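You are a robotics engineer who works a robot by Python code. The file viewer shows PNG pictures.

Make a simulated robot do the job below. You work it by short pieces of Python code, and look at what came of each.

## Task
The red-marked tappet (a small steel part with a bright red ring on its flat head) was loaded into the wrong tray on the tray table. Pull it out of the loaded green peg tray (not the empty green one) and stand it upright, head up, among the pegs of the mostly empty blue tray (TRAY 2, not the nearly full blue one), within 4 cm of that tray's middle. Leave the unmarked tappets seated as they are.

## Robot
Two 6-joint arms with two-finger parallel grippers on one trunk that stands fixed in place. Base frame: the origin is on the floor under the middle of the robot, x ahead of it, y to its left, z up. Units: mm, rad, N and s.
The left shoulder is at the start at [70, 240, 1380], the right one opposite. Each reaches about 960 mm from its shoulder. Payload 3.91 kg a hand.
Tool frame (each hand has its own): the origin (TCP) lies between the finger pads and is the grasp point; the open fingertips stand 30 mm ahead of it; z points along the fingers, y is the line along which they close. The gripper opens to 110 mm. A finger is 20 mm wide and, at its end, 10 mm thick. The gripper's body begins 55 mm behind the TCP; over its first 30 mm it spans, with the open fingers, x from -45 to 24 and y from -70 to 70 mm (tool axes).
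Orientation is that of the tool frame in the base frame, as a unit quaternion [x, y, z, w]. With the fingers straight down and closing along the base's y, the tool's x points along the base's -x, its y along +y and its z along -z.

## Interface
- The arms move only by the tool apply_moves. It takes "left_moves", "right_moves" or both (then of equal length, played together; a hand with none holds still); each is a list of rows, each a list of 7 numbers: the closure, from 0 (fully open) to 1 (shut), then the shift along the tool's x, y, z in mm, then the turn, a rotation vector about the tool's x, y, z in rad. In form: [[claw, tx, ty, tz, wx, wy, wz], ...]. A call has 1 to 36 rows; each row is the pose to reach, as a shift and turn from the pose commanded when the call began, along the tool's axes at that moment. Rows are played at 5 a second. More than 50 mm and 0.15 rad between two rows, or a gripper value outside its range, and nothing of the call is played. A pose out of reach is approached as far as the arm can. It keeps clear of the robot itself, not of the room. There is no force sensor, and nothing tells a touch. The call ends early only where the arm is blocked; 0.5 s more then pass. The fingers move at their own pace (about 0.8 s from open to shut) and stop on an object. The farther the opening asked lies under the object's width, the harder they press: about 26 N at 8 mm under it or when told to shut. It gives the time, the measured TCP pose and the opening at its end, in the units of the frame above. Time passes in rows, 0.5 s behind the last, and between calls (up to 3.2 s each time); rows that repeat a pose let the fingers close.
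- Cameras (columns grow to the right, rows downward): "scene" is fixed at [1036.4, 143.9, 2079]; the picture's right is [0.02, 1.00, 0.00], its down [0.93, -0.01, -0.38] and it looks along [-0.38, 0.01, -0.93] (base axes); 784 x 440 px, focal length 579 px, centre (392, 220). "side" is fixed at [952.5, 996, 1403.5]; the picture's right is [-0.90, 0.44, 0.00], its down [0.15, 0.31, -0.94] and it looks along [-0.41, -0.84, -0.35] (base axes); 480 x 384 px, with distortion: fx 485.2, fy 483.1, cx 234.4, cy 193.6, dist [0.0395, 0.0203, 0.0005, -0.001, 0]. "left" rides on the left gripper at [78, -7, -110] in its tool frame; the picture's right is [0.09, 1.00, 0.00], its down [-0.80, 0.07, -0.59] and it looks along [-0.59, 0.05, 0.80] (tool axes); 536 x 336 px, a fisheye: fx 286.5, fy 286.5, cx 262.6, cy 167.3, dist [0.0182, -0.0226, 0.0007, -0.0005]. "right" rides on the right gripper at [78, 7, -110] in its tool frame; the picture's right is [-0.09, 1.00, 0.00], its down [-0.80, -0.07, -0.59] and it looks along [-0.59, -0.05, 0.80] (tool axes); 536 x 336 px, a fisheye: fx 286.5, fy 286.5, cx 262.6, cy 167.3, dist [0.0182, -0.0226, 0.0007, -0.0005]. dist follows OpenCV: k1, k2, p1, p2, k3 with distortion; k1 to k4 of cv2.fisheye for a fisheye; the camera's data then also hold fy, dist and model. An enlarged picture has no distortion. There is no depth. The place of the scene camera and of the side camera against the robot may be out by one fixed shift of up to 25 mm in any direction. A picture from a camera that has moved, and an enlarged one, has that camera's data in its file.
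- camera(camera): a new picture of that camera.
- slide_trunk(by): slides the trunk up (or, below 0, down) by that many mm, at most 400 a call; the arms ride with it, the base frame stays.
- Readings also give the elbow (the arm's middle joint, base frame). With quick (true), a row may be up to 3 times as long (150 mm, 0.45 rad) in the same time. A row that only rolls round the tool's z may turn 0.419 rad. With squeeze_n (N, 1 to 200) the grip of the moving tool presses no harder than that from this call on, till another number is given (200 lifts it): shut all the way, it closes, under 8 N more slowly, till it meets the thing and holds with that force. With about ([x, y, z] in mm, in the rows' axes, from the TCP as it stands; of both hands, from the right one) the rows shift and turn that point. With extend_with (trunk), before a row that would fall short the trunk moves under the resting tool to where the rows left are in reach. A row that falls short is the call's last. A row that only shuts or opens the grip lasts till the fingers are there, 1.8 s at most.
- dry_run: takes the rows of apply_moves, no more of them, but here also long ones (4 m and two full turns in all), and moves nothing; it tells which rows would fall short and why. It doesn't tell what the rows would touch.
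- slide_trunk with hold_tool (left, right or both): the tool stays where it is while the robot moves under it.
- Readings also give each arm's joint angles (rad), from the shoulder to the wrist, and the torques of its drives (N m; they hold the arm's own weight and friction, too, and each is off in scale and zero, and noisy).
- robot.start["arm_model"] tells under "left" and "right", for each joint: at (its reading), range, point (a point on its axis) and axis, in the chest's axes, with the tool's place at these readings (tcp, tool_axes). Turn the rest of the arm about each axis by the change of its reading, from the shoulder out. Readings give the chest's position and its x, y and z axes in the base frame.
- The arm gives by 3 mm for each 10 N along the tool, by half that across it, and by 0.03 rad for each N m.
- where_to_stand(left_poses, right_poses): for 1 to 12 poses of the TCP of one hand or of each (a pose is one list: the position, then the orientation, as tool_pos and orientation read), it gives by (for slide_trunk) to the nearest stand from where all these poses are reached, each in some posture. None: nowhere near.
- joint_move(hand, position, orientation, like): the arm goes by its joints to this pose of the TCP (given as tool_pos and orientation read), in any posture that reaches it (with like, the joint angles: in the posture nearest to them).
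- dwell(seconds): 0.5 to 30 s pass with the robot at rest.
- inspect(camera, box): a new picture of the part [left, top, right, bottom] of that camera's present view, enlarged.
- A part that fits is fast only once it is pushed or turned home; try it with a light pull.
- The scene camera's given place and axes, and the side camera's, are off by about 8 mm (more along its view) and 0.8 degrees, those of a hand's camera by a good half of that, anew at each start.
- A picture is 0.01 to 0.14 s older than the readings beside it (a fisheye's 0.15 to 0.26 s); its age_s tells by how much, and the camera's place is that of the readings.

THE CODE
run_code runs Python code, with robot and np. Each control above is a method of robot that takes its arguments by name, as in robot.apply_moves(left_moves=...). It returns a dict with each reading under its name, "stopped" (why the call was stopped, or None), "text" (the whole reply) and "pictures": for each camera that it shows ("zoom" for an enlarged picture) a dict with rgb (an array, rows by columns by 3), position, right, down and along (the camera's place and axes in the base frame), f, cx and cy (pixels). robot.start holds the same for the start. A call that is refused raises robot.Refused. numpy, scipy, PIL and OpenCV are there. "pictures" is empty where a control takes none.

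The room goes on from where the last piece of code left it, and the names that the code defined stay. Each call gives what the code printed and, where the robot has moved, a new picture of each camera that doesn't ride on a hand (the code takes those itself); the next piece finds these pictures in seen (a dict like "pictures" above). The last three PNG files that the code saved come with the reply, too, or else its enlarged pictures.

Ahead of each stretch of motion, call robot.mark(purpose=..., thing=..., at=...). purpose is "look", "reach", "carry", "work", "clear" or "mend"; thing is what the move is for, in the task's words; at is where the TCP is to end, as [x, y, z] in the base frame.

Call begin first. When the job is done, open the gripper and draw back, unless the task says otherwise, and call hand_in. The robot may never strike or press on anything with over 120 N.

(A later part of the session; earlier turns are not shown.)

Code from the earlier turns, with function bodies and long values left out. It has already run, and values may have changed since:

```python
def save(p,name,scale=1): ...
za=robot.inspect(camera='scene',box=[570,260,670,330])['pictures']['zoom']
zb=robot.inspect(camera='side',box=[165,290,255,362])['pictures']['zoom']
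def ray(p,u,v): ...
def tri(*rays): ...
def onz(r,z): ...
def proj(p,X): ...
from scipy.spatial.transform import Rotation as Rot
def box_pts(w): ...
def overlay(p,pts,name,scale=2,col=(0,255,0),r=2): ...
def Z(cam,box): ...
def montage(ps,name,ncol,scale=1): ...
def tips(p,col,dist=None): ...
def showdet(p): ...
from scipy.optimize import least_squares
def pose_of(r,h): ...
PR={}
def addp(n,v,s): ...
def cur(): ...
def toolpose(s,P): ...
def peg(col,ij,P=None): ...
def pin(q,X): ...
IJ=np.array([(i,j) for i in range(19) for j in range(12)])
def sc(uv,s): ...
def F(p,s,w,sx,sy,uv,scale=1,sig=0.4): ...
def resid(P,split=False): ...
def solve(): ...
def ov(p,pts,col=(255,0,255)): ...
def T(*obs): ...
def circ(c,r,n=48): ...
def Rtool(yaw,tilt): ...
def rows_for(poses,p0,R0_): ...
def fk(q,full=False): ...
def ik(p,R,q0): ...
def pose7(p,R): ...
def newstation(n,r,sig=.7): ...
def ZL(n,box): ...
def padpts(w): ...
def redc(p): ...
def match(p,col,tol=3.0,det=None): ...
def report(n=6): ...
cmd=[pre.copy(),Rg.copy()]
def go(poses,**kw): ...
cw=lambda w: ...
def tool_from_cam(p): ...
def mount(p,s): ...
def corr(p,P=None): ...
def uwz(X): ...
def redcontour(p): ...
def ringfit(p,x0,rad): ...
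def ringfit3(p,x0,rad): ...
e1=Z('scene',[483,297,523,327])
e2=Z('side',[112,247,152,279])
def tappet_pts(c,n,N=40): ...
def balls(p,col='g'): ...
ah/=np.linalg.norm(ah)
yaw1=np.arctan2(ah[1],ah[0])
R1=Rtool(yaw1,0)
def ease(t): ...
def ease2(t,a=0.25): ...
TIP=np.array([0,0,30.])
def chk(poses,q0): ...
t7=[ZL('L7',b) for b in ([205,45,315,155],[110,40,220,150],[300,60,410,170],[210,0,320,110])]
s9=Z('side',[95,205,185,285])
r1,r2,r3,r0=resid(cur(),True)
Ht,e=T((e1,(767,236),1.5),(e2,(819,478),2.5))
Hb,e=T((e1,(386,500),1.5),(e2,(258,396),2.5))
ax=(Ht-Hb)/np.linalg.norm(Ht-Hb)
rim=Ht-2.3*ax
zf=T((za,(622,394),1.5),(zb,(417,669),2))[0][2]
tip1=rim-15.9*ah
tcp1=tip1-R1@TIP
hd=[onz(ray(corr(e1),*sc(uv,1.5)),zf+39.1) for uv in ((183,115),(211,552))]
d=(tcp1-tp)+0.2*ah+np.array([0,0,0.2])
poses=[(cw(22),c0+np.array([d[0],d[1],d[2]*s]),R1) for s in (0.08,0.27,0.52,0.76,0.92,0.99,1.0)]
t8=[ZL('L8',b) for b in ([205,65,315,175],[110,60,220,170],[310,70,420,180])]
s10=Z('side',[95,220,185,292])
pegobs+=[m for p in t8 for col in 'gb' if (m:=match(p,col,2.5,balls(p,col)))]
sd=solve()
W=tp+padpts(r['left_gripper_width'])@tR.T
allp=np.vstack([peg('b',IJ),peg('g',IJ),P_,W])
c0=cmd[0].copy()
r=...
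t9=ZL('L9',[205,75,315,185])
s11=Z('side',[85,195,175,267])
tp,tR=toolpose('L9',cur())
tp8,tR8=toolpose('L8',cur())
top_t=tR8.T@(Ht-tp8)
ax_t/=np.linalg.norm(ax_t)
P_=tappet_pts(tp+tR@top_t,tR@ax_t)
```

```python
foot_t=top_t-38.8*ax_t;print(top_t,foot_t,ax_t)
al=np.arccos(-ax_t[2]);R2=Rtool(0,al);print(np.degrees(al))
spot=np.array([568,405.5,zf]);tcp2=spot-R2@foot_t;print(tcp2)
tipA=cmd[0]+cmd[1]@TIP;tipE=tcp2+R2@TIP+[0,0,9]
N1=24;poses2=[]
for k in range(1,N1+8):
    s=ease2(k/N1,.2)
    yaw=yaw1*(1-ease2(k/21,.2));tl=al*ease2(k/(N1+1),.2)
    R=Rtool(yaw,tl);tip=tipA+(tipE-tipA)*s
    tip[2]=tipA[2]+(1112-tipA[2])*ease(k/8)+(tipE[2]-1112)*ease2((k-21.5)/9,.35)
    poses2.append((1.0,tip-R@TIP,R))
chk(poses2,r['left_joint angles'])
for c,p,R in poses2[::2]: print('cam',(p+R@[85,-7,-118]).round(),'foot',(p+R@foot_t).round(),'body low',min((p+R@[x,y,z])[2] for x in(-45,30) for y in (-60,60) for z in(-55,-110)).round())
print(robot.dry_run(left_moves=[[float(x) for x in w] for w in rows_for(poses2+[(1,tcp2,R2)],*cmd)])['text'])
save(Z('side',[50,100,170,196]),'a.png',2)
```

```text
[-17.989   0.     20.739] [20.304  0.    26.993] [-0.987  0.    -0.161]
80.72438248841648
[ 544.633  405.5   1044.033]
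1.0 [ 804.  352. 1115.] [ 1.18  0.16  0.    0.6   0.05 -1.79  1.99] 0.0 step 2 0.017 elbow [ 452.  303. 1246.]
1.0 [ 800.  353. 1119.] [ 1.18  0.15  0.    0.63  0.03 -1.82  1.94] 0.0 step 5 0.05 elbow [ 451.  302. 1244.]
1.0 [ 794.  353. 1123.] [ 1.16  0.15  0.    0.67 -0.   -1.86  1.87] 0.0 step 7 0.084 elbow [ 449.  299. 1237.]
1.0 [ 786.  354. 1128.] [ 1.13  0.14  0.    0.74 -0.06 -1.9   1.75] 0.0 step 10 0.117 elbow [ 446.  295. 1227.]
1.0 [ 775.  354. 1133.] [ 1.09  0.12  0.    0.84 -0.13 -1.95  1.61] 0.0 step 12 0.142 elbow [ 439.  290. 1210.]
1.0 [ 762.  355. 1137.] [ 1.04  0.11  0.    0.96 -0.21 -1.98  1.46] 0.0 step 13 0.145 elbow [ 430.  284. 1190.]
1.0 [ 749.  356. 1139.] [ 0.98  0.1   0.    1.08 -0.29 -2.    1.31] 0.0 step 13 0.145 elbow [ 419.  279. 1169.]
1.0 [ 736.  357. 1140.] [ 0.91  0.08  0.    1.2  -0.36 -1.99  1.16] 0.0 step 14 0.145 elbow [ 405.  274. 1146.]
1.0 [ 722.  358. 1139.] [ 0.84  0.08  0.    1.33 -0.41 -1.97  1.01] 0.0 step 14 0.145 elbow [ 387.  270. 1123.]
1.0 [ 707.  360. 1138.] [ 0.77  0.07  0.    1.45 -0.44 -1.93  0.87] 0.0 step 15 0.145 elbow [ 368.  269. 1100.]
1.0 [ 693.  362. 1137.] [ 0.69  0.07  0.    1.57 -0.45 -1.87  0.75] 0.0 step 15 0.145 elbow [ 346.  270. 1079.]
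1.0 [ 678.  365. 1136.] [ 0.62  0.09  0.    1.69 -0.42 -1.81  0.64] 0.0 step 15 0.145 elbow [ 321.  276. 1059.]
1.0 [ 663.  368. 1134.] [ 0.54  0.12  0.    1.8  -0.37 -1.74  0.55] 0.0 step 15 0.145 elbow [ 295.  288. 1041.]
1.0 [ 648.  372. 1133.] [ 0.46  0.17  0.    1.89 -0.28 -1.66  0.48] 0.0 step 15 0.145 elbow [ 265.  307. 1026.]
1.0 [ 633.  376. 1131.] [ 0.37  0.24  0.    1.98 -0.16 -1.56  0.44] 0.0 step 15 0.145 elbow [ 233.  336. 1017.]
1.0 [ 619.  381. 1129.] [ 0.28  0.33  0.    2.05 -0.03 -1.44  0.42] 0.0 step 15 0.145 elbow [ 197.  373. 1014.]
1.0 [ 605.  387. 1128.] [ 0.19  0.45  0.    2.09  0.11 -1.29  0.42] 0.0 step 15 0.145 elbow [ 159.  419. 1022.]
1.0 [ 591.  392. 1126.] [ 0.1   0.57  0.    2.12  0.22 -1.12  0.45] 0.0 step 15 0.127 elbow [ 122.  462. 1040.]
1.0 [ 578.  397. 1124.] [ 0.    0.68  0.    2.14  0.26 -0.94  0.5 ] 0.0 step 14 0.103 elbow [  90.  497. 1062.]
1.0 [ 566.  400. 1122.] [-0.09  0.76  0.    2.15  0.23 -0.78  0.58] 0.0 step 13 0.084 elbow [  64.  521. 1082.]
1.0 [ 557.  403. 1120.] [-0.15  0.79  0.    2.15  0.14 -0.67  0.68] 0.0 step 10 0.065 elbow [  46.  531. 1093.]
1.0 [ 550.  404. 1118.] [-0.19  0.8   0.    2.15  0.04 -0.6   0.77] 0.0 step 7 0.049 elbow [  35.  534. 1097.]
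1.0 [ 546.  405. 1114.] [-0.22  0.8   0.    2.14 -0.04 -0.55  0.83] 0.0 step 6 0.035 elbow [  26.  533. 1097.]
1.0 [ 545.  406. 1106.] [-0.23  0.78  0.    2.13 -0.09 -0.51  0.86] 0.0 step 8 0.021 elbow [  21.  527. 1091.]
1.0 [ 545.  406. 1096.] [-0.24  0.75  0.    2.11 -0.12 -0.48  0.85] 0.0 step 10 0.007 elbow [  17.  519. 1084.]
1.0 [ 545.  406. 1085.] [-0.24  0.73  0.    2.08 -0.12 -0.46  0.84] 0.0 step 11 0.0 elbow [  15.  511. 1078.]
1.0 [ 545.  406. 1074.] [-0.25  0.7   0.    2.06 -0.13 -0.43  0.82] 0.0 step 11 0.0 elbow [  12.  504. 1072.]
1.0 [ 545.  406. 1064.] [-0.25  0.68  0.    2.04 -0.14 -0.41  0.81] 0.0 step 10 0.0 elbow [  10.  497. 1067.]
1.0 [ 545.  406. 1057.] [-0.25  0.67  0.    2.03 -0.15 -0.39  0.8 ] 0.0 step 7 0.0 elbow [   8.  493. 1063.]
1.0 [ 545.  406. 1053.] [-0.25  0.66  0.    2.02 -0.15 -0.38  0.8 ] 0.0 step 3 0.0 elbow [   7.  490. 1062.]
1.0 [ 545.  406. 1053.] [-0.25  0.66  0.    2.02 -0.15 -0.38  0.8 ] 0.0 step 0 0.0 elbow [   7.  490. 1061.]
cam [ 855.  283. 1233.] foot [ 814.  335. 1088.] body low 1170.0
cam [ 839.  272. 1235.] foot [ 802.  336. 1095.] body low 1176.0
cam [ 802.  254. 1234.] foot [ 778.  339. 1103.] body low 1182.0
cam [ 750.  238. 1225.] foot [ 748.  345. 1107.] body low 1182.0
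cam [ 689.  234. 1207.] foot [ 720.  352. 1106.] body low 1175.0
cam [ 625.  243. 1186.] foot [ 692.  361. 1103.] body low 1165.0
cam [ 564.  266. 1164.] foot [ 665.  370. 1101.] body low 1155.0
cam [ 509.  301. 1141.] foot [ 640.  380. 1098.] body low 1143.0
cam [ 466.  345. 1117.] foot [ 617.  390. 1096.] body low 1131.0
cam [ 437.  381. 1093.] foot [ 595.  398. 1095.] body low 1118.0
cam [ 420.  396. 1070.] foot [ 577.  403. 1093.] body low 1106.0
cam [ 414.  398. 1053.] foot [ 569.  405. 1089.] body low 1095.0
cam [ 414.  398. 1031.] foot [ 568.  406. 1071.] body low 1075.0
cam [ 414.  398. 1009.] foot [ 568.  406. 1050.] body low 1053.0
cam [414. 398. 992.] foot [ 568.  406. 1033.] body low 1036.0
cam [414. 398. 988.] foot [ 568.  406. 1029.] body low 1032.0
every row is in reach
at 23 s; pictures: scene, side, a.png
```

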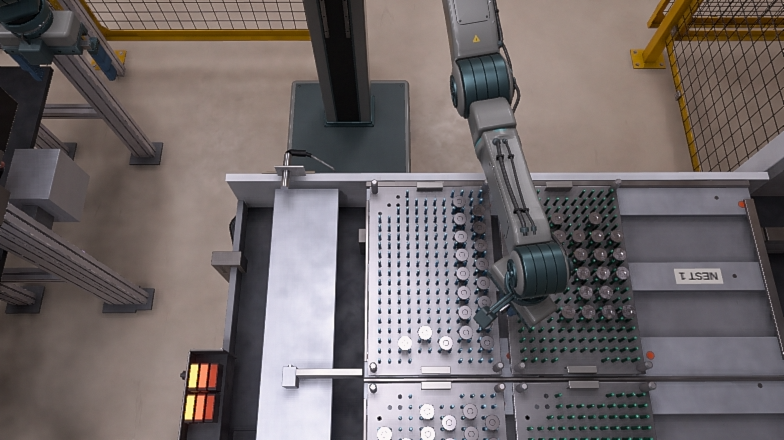

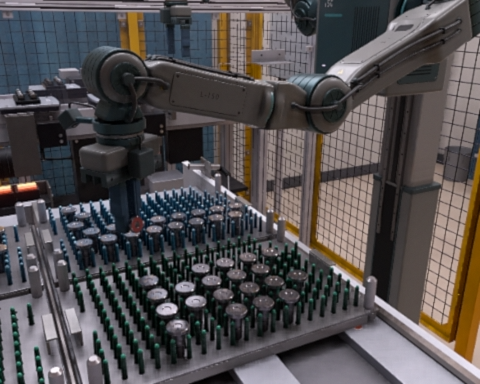

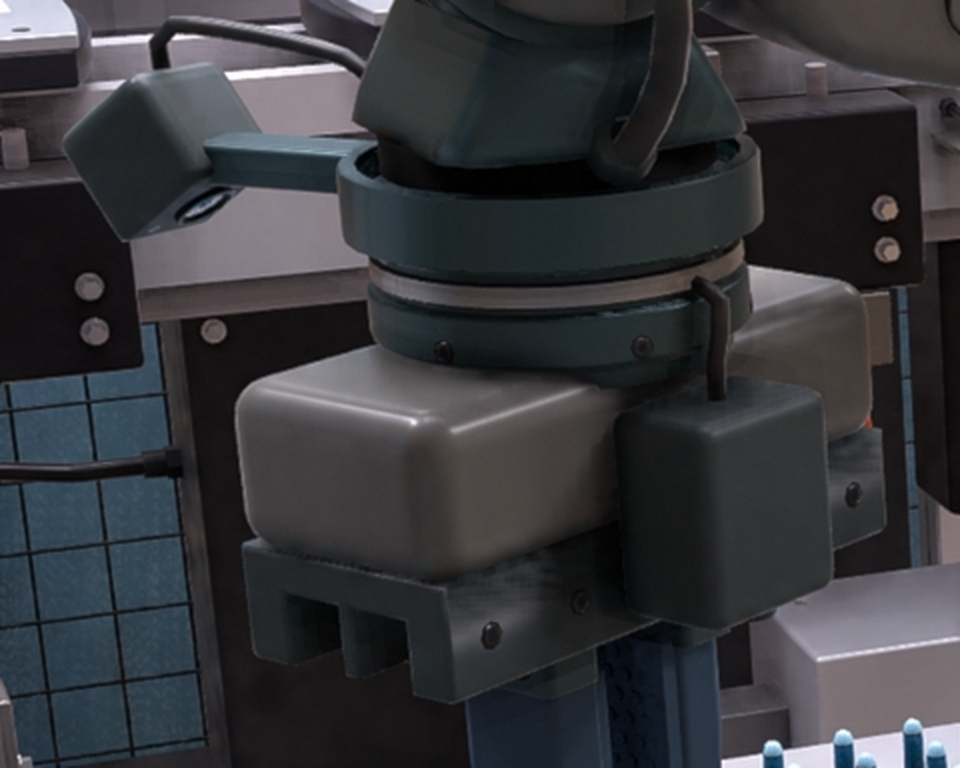

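```python
poses2=[]
for k in range(1,N1+8):
    s=ease2((k-2.5)/(N1-2.5),.25)
    yaw=yaw1*(1-ease2(k/21,.2));tl=al*ease2(k/(N1+1),.2)
    R=Rtool(yaw,tl);tip=tipA+(tipE-tipA)*s
    tip[2]=tipA[2]+(1110-tipA[2])*ease(k/11)+(tipE[2]-1110)*ease2((k-21.5)/9,.35)
    poses2.append((1.0,tip-R@TIP,R))
q=np.array(r['left_joint angles']);q6=[]
for c,p,R in poses2: q,e=ik(p,R,q);q6.append(q[5])
print(min(q6),min((p+R@[85,-7,-118])[2] for c,p,R in poses2 if (p+R@[85,-7,-118])[0]>470),[(p+R@foot_t).round() for c,p,R in poses2[18:]])
dr=robot.dry_run(left_moves=[[float(x) for x in w] for w in rows_for(poses2,*cmd)])['text'];print(dr)
if 'every row' in dr and min(q6)>-1.97:
    robot.mark(purpose='mend',thing='red-marked tappet',at=[float(x) for x in tcp2])
    r=go(poses2)
    newstation('L10',r,1.0)
    s12=Z('side',[250,205,330,269]);c12=Z('scene',[490,165,570,220]);t10=ZL('L10',[205,75,315,185])
    tp,tR=toolpose('L10',cur());P_=tappet_pts(tp+tR@top_t,tR@ax_t);W=tp+padpts(12.8)@tR.T
    overlay(corr(c12),np.vstack([P_,W]),'a.png',1.5,r=1.3);overlay(corr(s12),np.vstack([P_,W]),'b.png',2.5,r=1.3);overlay(corr(t10),P_,'c.png',2,r=1.5)
```

```text
-1.9165481691365722 1114.7804055482827 [array([ 597.,  397., 1093.]), array([ 586.,  400., 1092.]), array([ 578.,  403., 1091.]), array([ 572.,  404., 1090.]), array([ 569.,  405., 1087.]), array([ 568.,  406., 1080.]), array([ 568.,  406., 1070.]), array([ 568.,  406., 1060.]), array([ 568.,  406., 1049.]), array([ 568.,  406., 1039.]), array([ 568.,  406., 1032.]), array([ 568.,  406., 1029.]), array([ 568.,  406., 1029.])]
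every row is in reach
stopped None t 29.9 cmd [ 544.633  405.5   1053.033] pos [544.6, 404.7, 1053.6] [-0.001, 0.764, -0.001, 0.646] w 12.8 
 q [-0.262, 0.667, 0.0, 2.035, -0.157, -0.393, 0.812] tau [5.56, 10.15, 4.8, 11.85, -0.37, 0.55, 0.27]
at 30 s; pictures: scene, side, a.png, b.png, c.png
```

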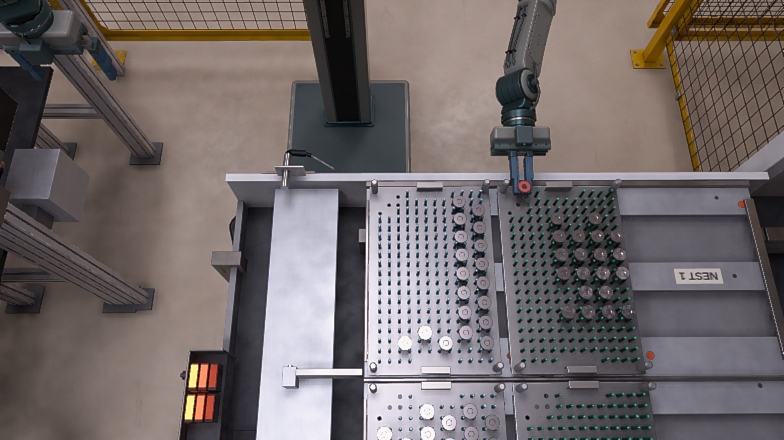

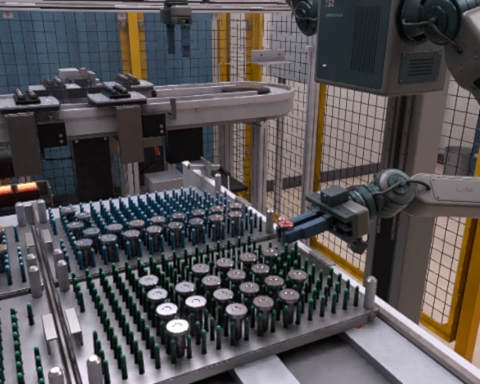

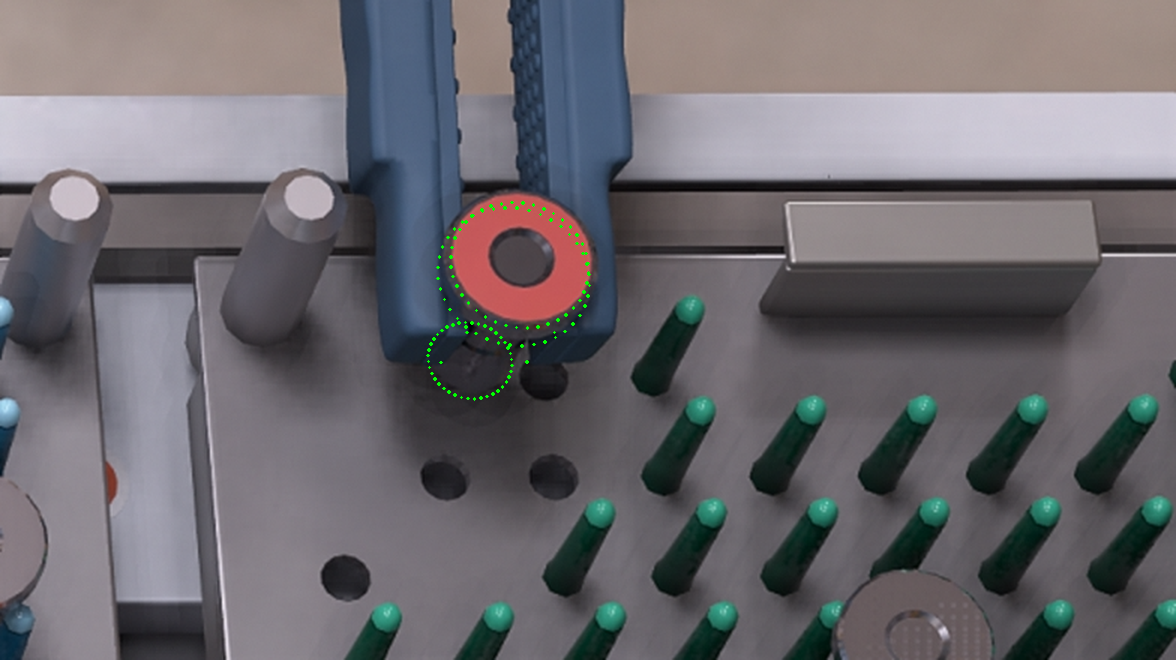

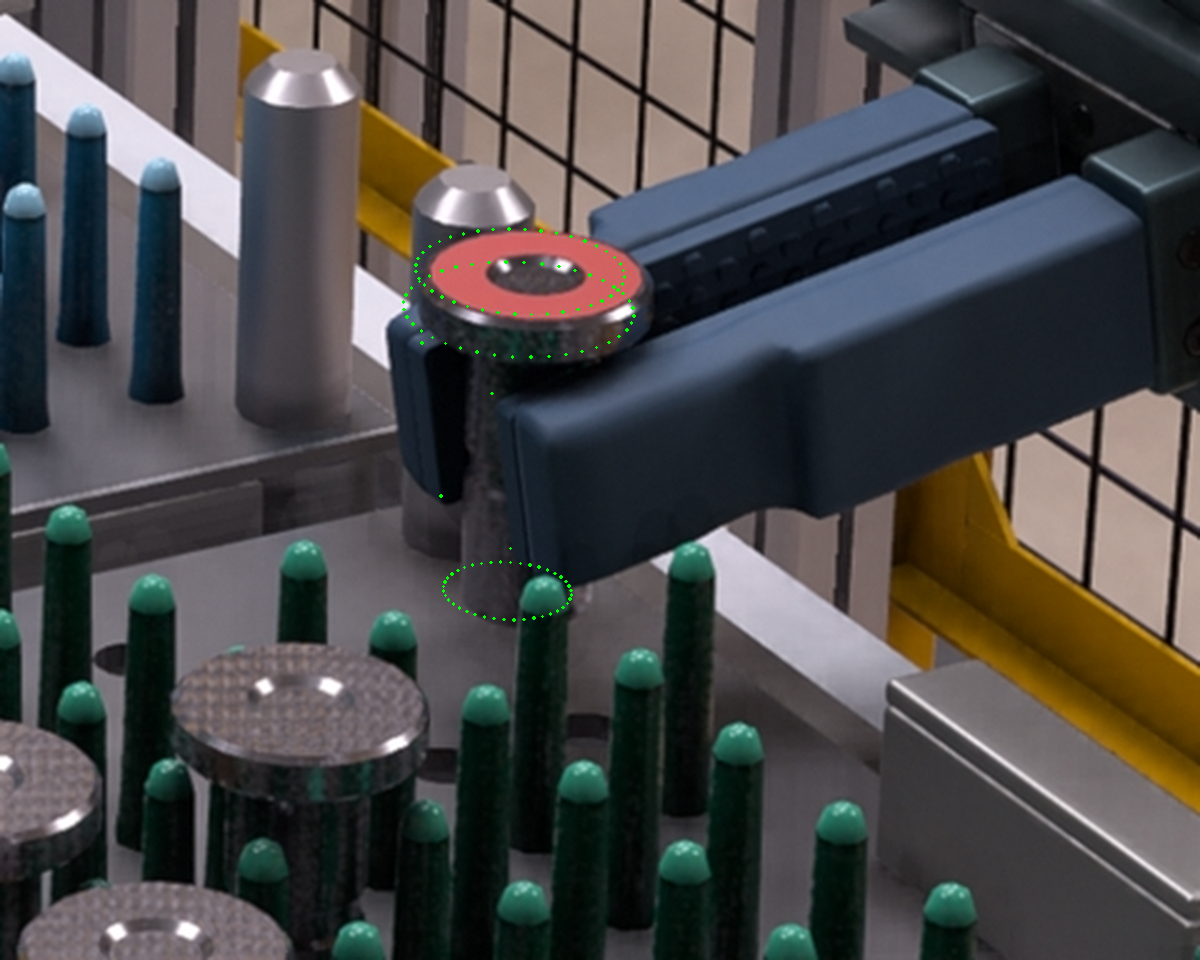

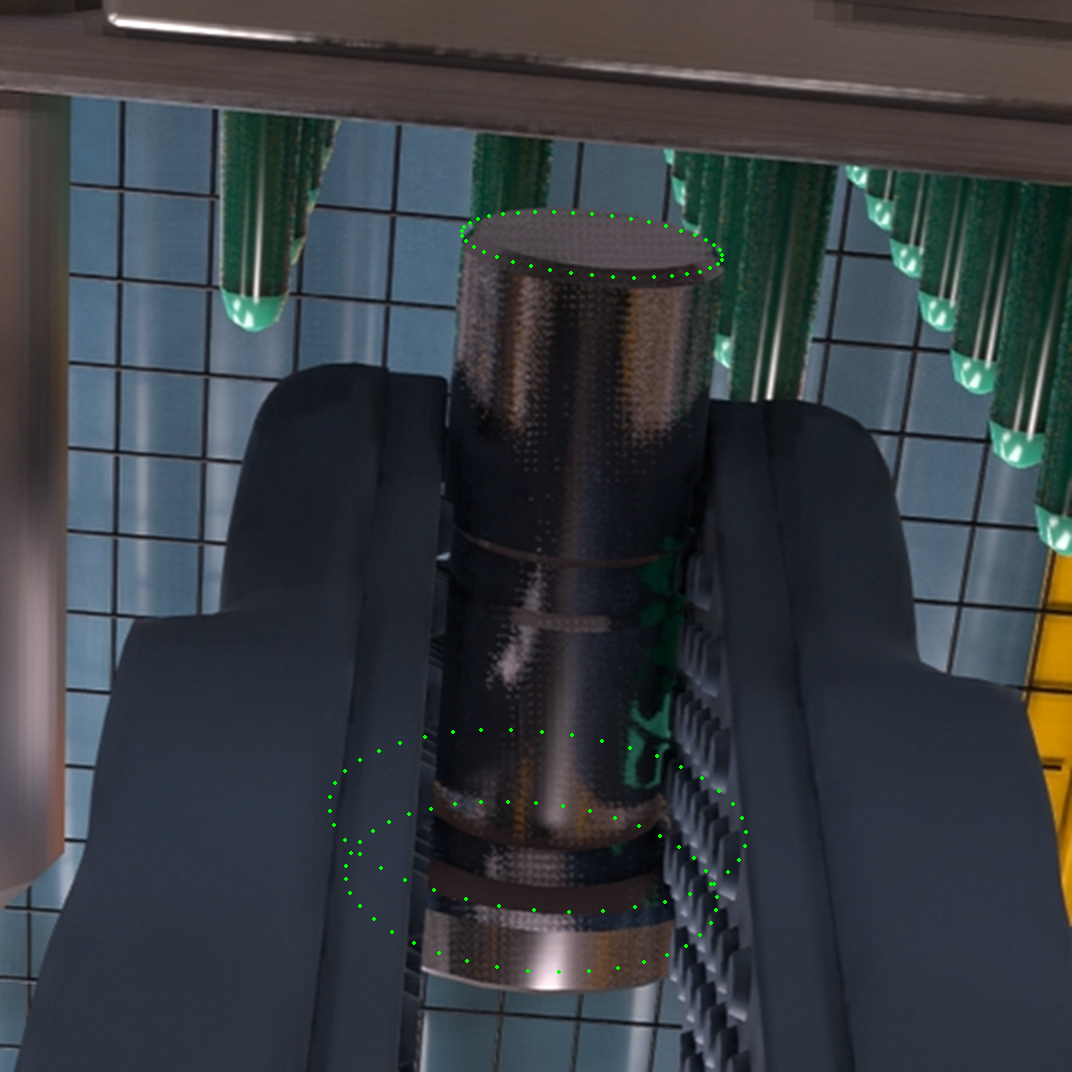

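```python
def headpos(pa,pb,z0):
    z=z0
    for it in range(3):
        rs=[]
        for p in (pa,pb):
            q=corr(p);c=redcontour(p);X=np.array([onz(ray(q,*uv),z) for uv in c])
            s=least_squares(lambda x:np.hypot(X[:,0]-x[0],X[:,1]-x[1])-x[2],[*X.mean(0)[:2],11],loss='soft_l1',f_scale=.2)
            d=np.array([*s.x[:2],z])-q['position'];rs.append((q['position'],d/np.linalg.norm(d)))
        X,e=tri(*rs);z=X[2]
    return X,e[0]
Hs,e=headpos(za,zb,1059);print('seated',Hs,e,zf)
Hn,e=headpos(c12,s12,1068);print('now',Hn,e)
print('local ref: post top',T((c12,(309,196),1.5),(s12,(474,181),2.5)),'peg',T((c12,(690,311),1.5),(s12,(692,566),2.5)),peg('g',[[0,3]]))
dz=Hs[2]-Hn[2];print(dz)
c0=cmd[0].copy();d=np.array([0.8,0.2,dz-0.1])
r=go([(1.0,c0+d*s,R2) for s in (0.3,0.65,0.9,1.0)])
s13=Z('side',[250,205,330,269]);c13=Z('scene',[490,165,570,220])
print(headpos(c13,s13,1059))
save(s13,'b.png',2.5);save(c13,'a.png',1.5)
```

```text
seated [ 773.246  572.006 1058.658] 0.015511874267720967 1019.6439174188979
now [ 566.461  405.254 1067.443] 0.05523213411810659
local ref: post top (array([ 553.753,  372.844, 1063.405]), [0.23104295676220818, 0.23104295676215414]) peg (array([ 566.579,  437.206, 1047.123]), [0.1911570999204785, 0.1911570999205479]) [[ 566.359  436.87  1047.169]]
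-8.784151235769968
stopped None t 31.0 cmd [ 545.433  405.7   1044.149] pos [543.8, 404.8, 1044.5] [-0.001, 0.762, -0.001, 0.647] w 12.8 
 q [-0.262, 0.649, 0.0, 2.014, -0.168, -0.368, 0.805] tau [5.66, 9.43, 4.61, 10.19, -0.01, 0.37, 0.21]
(array([ 566.649,  405.64 , 1058.879]), 0.020790914450841025)
at 31 s; pictures: scene, side, b.png, a.png
```

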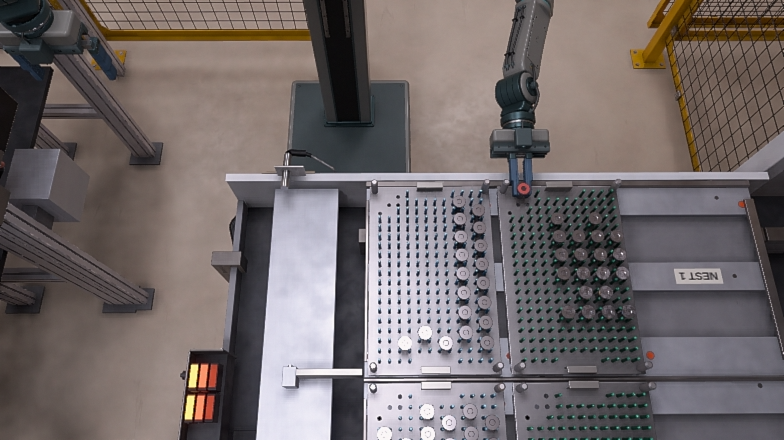

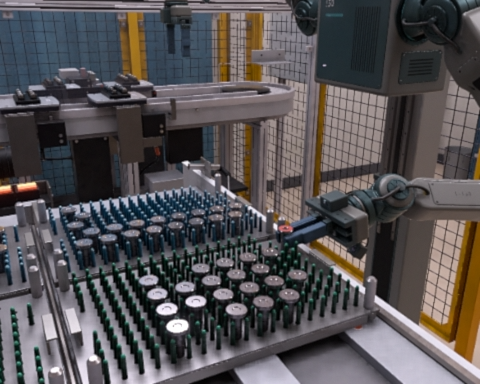

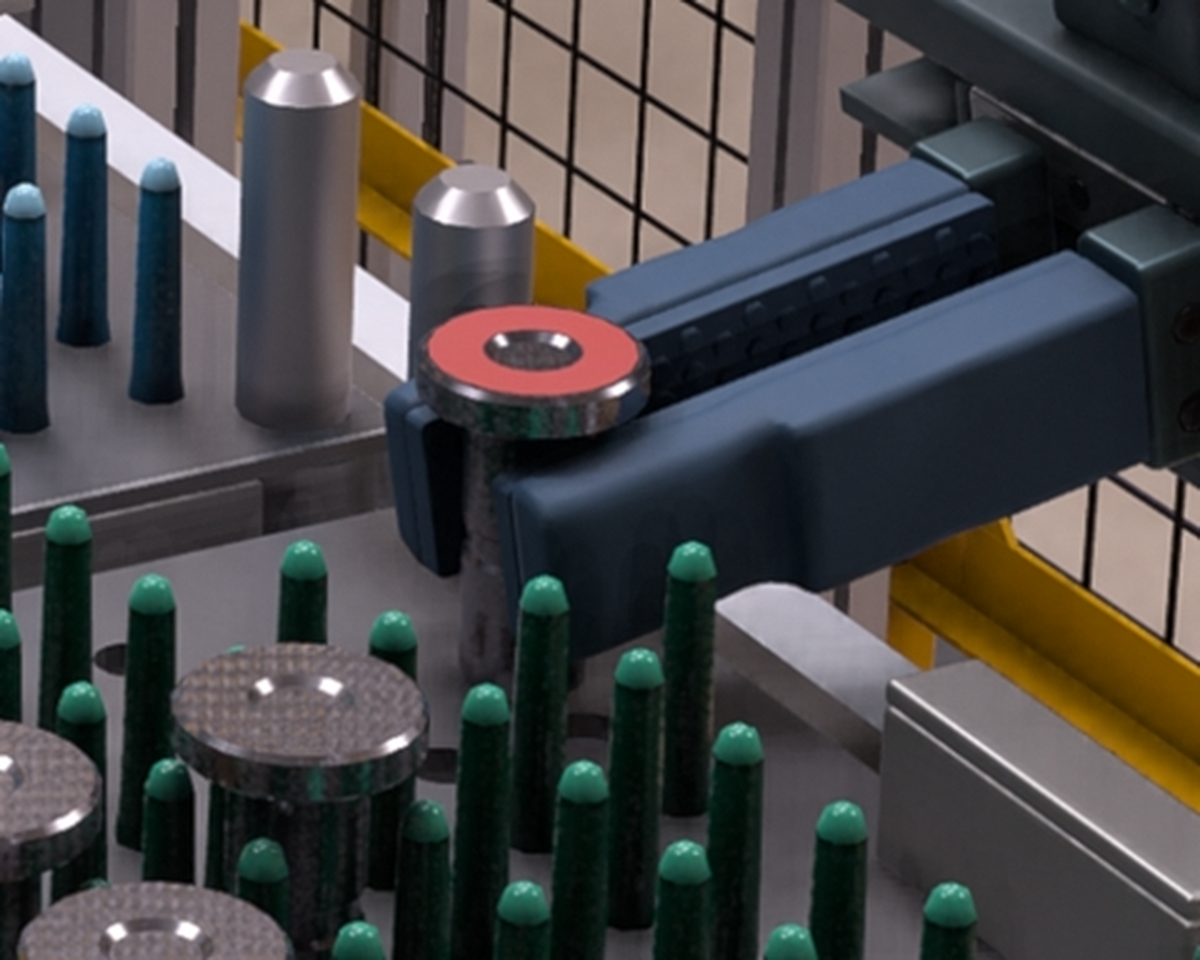

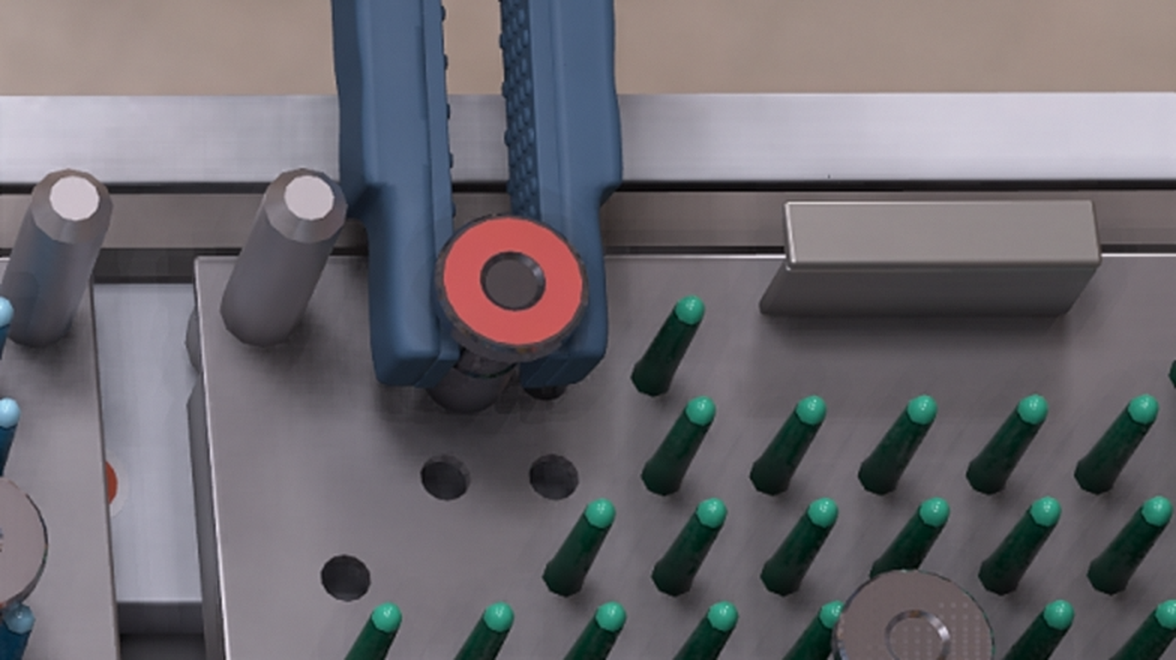

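```python
robot.mark(purpose='mend',thing='red-marked tappet',at=[float(x) for x in cmd[0]])
r=go([(cw(21),cmd[0].copy(),R2)])
s14=Z('side',[250,205,330,269]);c14=Z('scene',[490,165,570,220])
H2,e=headpos(c14,s14,1059);print(H2,e)
save(s14,'b.png',2.5);save(c14,'a.png',1.5)
```

```text
stopped None t 31.8 cmd [ 545.433  405.7   1044.149] pos [544.2, 405.1, 1044.0] [-0.002, 0.763, 0.0, 0.646] w 20.6 
 q [-0.262, 0.649, 0.0, 2.014, -0.162, -0.37, 0.801] tau [6.23, 10.13, 5.18, 11.57, -0.11, 0.25, 0.16]
[ 566.283  405.713 1058.819] 0.024264460887901455
at 32 s; pictures: scene, side, b.png, a.png
```

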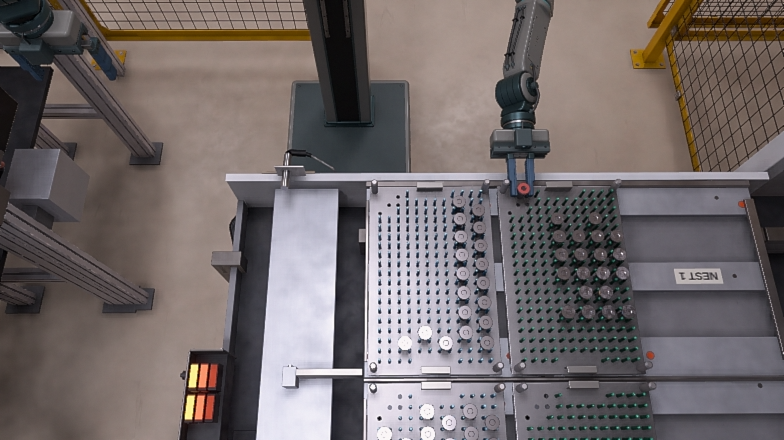

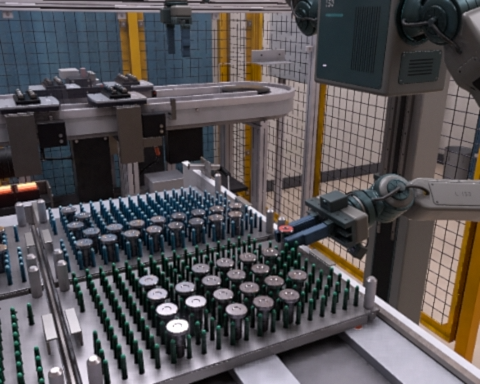

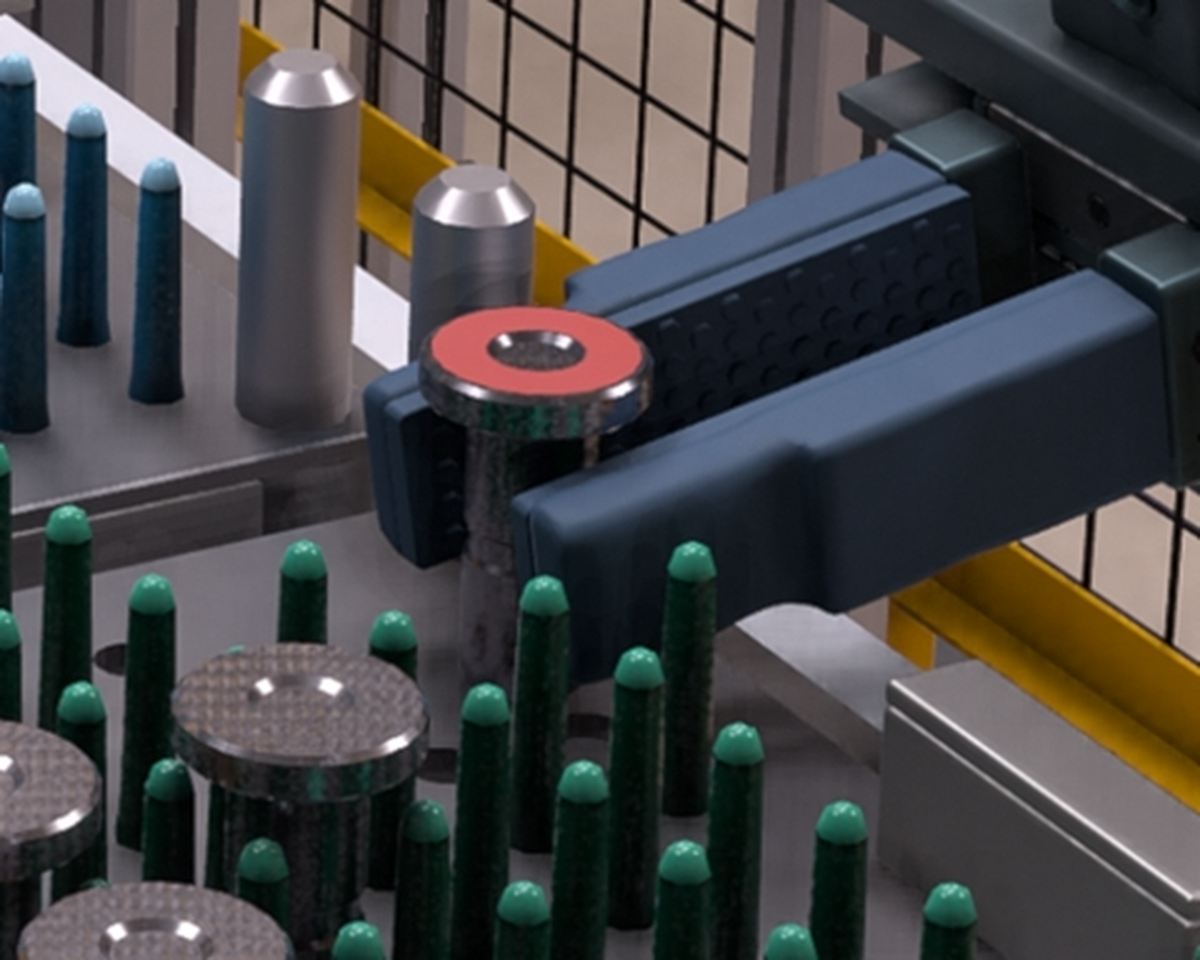

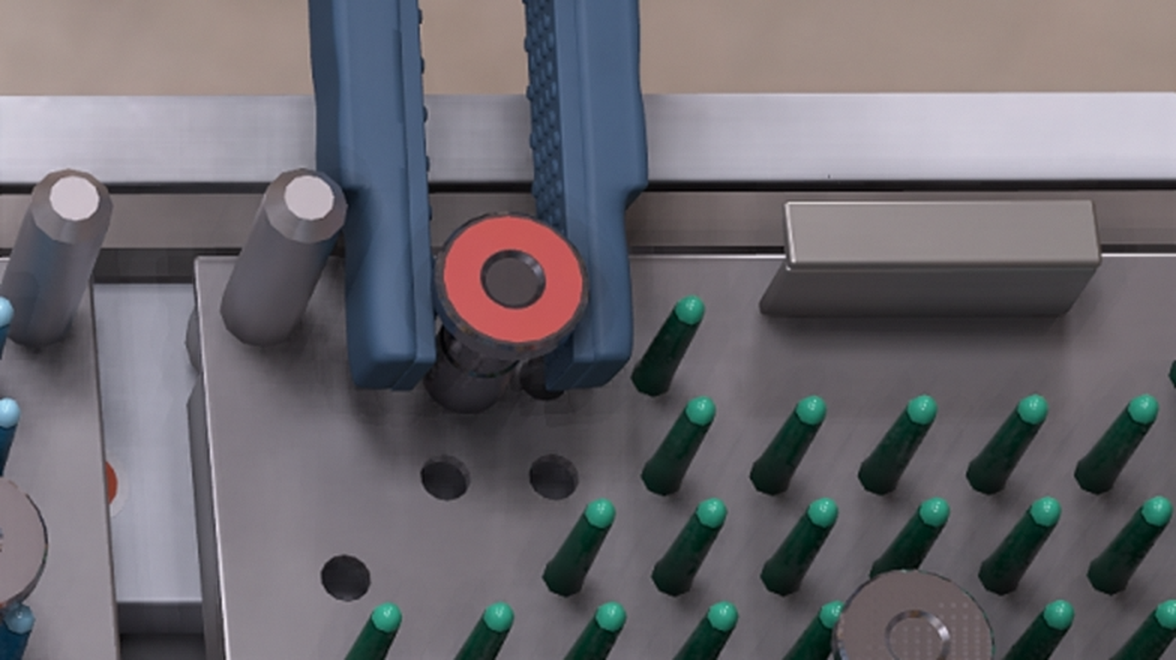

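```python
from scipy.interpolate import PchipInterpolator as Pch
yaw3=np.radians(25);tl3=np.radians(30);R3=Rtool(yaw3,tl3);U3=np.array([np.cos(yaw3),np.sin(yaw3),0]);W3=np.array([-np.sin(yaw3),np.cos(yaw3),0])
rim_t=np.array([2.2,0,23.3]);tcp3=H2-[0,0,2.5]-R3@rim_t;print(tcp3)
def fingerpts(w):
    pts=[]
    for s in (-1,1):
        for z in np.arange(-55,30.1,2.5):
            th=10 if z>0 else 16
            for x in np.linspace(-10,10,9):
                for y in (0,th/2,th): pts.append([x,s*(w/2+y),z])
    return np.array(pts)
def cyl_d(P,c,r,z0,z1):
    dr=np.hypot(P[:,0]-c[0],P[:,1]-c[1])-r;dz=np.maximum(z0-P[:,2],P[:,2]-z1)
    return np.min(np.where((dr<0)&(dz<0),np.maximum(dr,dz),np.hypot(np.maximum(dr,0),np.maximum(dz,0))))
def clear(w,p,R,Hh):
    P=p+fingerpts(w)@R.T
    return dict(head=cyl_d(P,Hh,12.3,Hh[2]-4.6,Hh[2]),stem=cyl_d(P,Hh,6.9,zf,Hh[2]),post=cyl_d(P,(553.7,372.8),6.7,zf,1063.5),peg=min(cyl_d(P,x,2.6,zf,1049.7) for x in peg('g',[[0,3],[1,3],[2,2]])))
tip0=cmd[0]+R2@TIP;tipH=tcp3+R3@TIP+[0,0,17.5]
kk=[0,4,6.5,9.5,12.5,15.5,17];pts=np.array([tip0,tip0+[-27,0,-0.5],tip0+[-36,0,10],[543,405,1072],[558,405,1078],tipH+[0,0,.3],tipH])
sp=Pch([-1]+kk,np.vstack([tip0,pts]));poses3=[]
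for k in range(1,18):
    R=Rtool(yaw3*ease2((k-7)/8.5,.3),al+(tl3-al)*ease2((k-3.5)/11,.25))
    w=21 if k<9 else 32
    poses3.append((cw(w),sp(k)-R@TIP,R))
off=np.array([-1.6,0,-0.2])
for c,p,R in poses3+[(cw(32),tcp3-off+[0,0,dz],R3) for dz in (10,5,0)]:
    print((p+R@TIP).round(),{k:round(float(v),1) for k,v in clear(110*(1-c),p+off,R,H2).items()},'cam',(p+R@[85,-7,-118]).round())
chk(poses3,r['left_joint angles'])
print(robot.dry_run(left_moves=[[float(x) for x in w] for w in rows_for(poses3+[(1,tcp3,R3),(1,tcp3+[0,0,52],R3)],*cmd)])['text'])
```

```text
[ 557.452  401.595 1077.597]
[ 572.  406. 1039.] {'head': 3.3, 'stem': 3.6, 'post': 5.7, 'peg': 8.1} cam [412. 399. 979.]
[ 564.  406. 1039.] {'head': 4.7, 'stem': 3.9, 'post': 5.7, 'peg': 8.4} cam [404. 399. 979.]
[ 555.  406. 1039.] {'head': 6.5, 'stem': 8.6, 'post': 5.7, 'peg': 13.1} cam [395. 399. 979.]
[ 548.  406. 1039.] {'head': 10.4, 'stem': 14.1, 'post': 6.9, 'peg': 18.5} cam [388. 399. 980.]
[ 543.  406. 1041.] {'head': 13.1, 'stem': 18.0, 'post': 9.3, 'peg': 22.5} cam [381. 399. 988.]
[ 540.  406. 1047.] {'head': 15.2, 'stem': 20.6, 'post': 11.2, 'peg': 25.8} cam [ 374.  399. 1006.]
[ 539.  406. 1053.] {'head': 15.0, 'stem': 20.3, 'post': 10.7, 'peg': 27.2} cam [ 370.  399. 1030.]
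[ 540.  405. 1061.] {'head': 16.5, 'stem': 21.4, 'post': 10.7, 'peg': 29.8} cam [ 370.  396. 1057.]
[ 542.  405. 1070.] {'head': 20.6, 'stem': 25.3, 'post': 8.8, 'peg': 32.2} cam [ 373.  388. 1084.]
[ 545.  405. 1074.] {'head': 20.5, 'stem': 24.8, 'post': 8.1, 'peg': 34.2} cam [ 379.  377. 1106.]
[ 550.  405. 1076.] {'head': 19.0, 'stem': 22.9, 'post': 6.3, 'peg': 34.1} cam [ 391.  366. 1126.]
[ 555.  405. 1078.] {'head': 17.4, 'stem': 21.1, 'post': 8.1, 'peg': 33.2} cam [ 406.  356. 1145.]
[ 561.  405. 1077.] {'head': 15.6, 'stem': 19.0, 'post': 8.4, 'peg': 31.3} cam [ 421.  347. 1156.]
[ 566.  406. 1074.] {'head': 11.1, 'stem': 14.5, 'post': 9.5, 'peg': 26.2} cam [ 433.  342. 1159.]
[ 570.  408. 1070.] {'head': 7.3, 'stem': 11.2, 'post': 12.0, 'peg': 21.3} cam [ 439.  339. 1156.]
[ 571.  408. 1069.] {'head': 6.5, 'stem': 10.6, 'post': 12.3, 'peg': 20.3} cam [ 440.  339. 1155.]
[ 571.  408. 1069.] {'head': 6.3, 'stem': 10.5, 'post': 12.2, 'peg': 20.1} cam [ 440.  339. 1155.]
[ 573.  408. 1062.] {'head': 3.7, 'stem': 9.1, 'post': 9.9, 'peg': 13.2} cam [ 442.  339. 1147.]
[ 573.  408. 1057.] {'head': 3.7, 'stem': 9.1, 'post': 7.3, 'peg': 8.9} cam [ 442.  339. 1142.]
[ 573.  408. 1052.] {'head': 3.7, 'stem': 9.1, 'post': 4.8, 'peg': 4.7} cam [ 442.  339. 1137.]
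0.81 [ 542.  406. 1044.] [-0.26  0.65  0.    2.01 -0.17 -0.36  0.81] 0.0 step 3 0.0 elbow [   3.  486. 1059.]
0.81 [ 534.  406. 1044.] [-0.29  0.66  0.    2.02 -0.22 -0.36  0.86] 0.0 step 8 0.0 elbow [  -4.  491. 1064.]
0.81 [ 525.  406. 1044.] [-0.32  0.68  0.    2.04 -0.28 -0.36  0.93] 0.0 step 9 0.0 elbow [ -11.  496. 1070.]
0.81 [ 518.  406. 1044.] [-0.34  0.69  0.    2.05 -0.31 -0.37  0.98] 0.0 step 7 0.005 elbow [ -17.  501. 1076.]
0.81 [ 514.  406. 1047.] [-0.35  0.72  0.    2.08 -0.24 -0.41  0.94] 0.0 step 6 0.039 elbow [ -17.  511. 1085.]
0.81 [ 511.  406. 1055.] [-0.35  0.78  0.    2.13 -0.09 -0.51  0.86] 0.0 step 8 0.078 elbow [ -11.  528. 1099.]
0.81 [ 511.  406. 1064.] [-0.31  0.84  0.    2.17  0.09 -0.65  0.76] 0.0 step 9 0.106 elbow [   4.  544. 1113.]
0.81 [ 514.  405. 1076.] [-0.25  0.87  0.    2.2   0.24 -0.82  0.69] 0.0 step 12 0.108 elbow [  22.  553. 1120.]
0.71 [ 517.  404. 1087.] [-0.16  0.85  0.    2.22  0.35 -1.02  0.63] 0.0 step 11 0.116 elbow [  46.  547. 1110.]
0.71 [ 522.  402. 1093.] [-0.05  0.78  0.    2.23  0.39 -1.25  0.59] 0.0 step 8 0.128 elbow [  75.  526. 1087.]
0.71 [ 529.  401. 1098.] [ 0.07  0.69  0.    2.2   0.4  -1.47  0.55] 0.0 step 9 0.13 elbow [ 110.  500. 1066.]
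0.71 [ 538.  400. 1102.] [ 0.17  0.61  0.    2.16  0.38 -1.66  0.53] 0.0 step 9 0.129 elbow [ 147.  473. 1052.]
0.71 [ 545.  400. 1103.] [ 0.25  0.54  0.    2.11  0.35 -1.79  0.53] 0.0 step 7 0.107 elbow [ 175.  452. 1046.]
0.71 [ 552.  401. 1100.] [ 0.29  0.5   0.    2.07  0.31 -1.85  0.54] 0.0 step 8 0.07 elbow [ 190.  438. 1042.]
0.71 [ 557.  401. 1096.] [ 0.3   0.49  0.    2.05  0.28 -1.85  0.55] 0.0 step 6 0.029 elbow [ 194.  431. 1039.]
0.71 [ 557.  402. 1095.] [ 0.3   0.48  0.    2.05  0.27 -1.85  0.55] 0.0 step 1 0.004 elbow [ 195.  430. 1039.]
0.71 [ 557.  402. 1095.] [ 0.3   0.48  0.    2.05  0.27 -1.85  0.55] 0.0 step 0 0.0 elbow [ 194.  430. 1039.]
every row is in reach
at 32 s; pictures: scene, side
```

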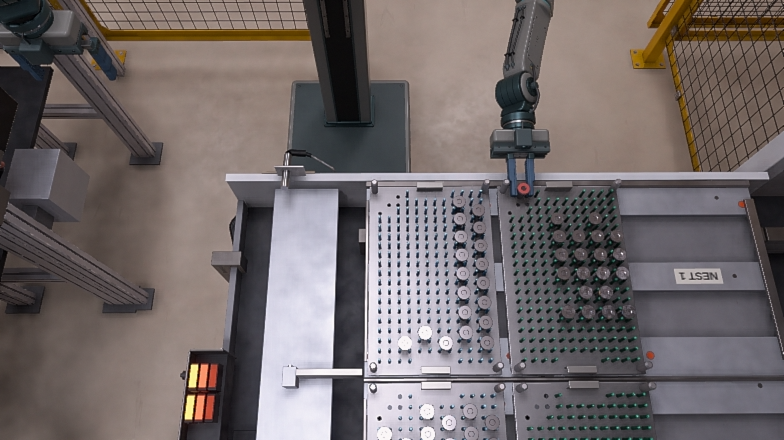

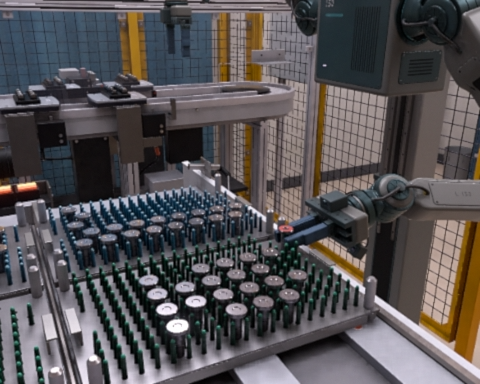

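```python
pts=np.array([tip0,tip0+[-27,0,-0.5],tip0+[-37,0,11],[542,406,1076],[558,406.5,1082],tipH+[0,0,.5],tipH])
sp=Pch([-1]+kk,np.vstack([tip0,pts]));poses3=[]
for k in range(1,18):
    R=Rtool(yaw3*ease2((k-7)/8.5,.3),al+(tl3-al)*ease2((k-3.5)/11,.25))
    poses3.append((cw(21 if k<9 else 32),sp(k)-R@TIP,R))
robot.mark(purpose='mend',thing='red-marked tappet',at=[float(x) for x in tcp3])
r=go(poses3)
newstation('L11',r,1.0)
t11=[ZL('L11',b) for b in ([205,65,315,175],[140,110,250,220],[290,90,400,200])]
s15=Z('side',[250,205,330,269]);c15=Z('scene',[490,165,570,220])
tp,tR=toolpose('L11',cur());W=tp+padpts(r['left_gripper_width'])@tR.T;P_=tappet_pts(H2,np.array([0,0,1.]))
allp=np.vstack([peg('g',IJ),P_,W])
montage([ov(p,allp) for p in t11],'a.png',3)
overlay(corr(s15),np.vstack([P_,W]),'b.png',2.5,r=1.3)
```

```text
stopped None t 36.0 cmd [ 557.452  401.595 1095.097] pos [557.4, 401.2, 1095.5] [-0.206, 0.944, 0.058, 0.251] w 31.9 
 q [0.295, 0.487, 0.0, 2.061, 0.276, -1.862, 0.55] tau [13.64, 6.97, 4.56, 9.5, -0.35, 0.03, 0.16]
at 36 s; pictures: scene, side, a.png, b.png
```

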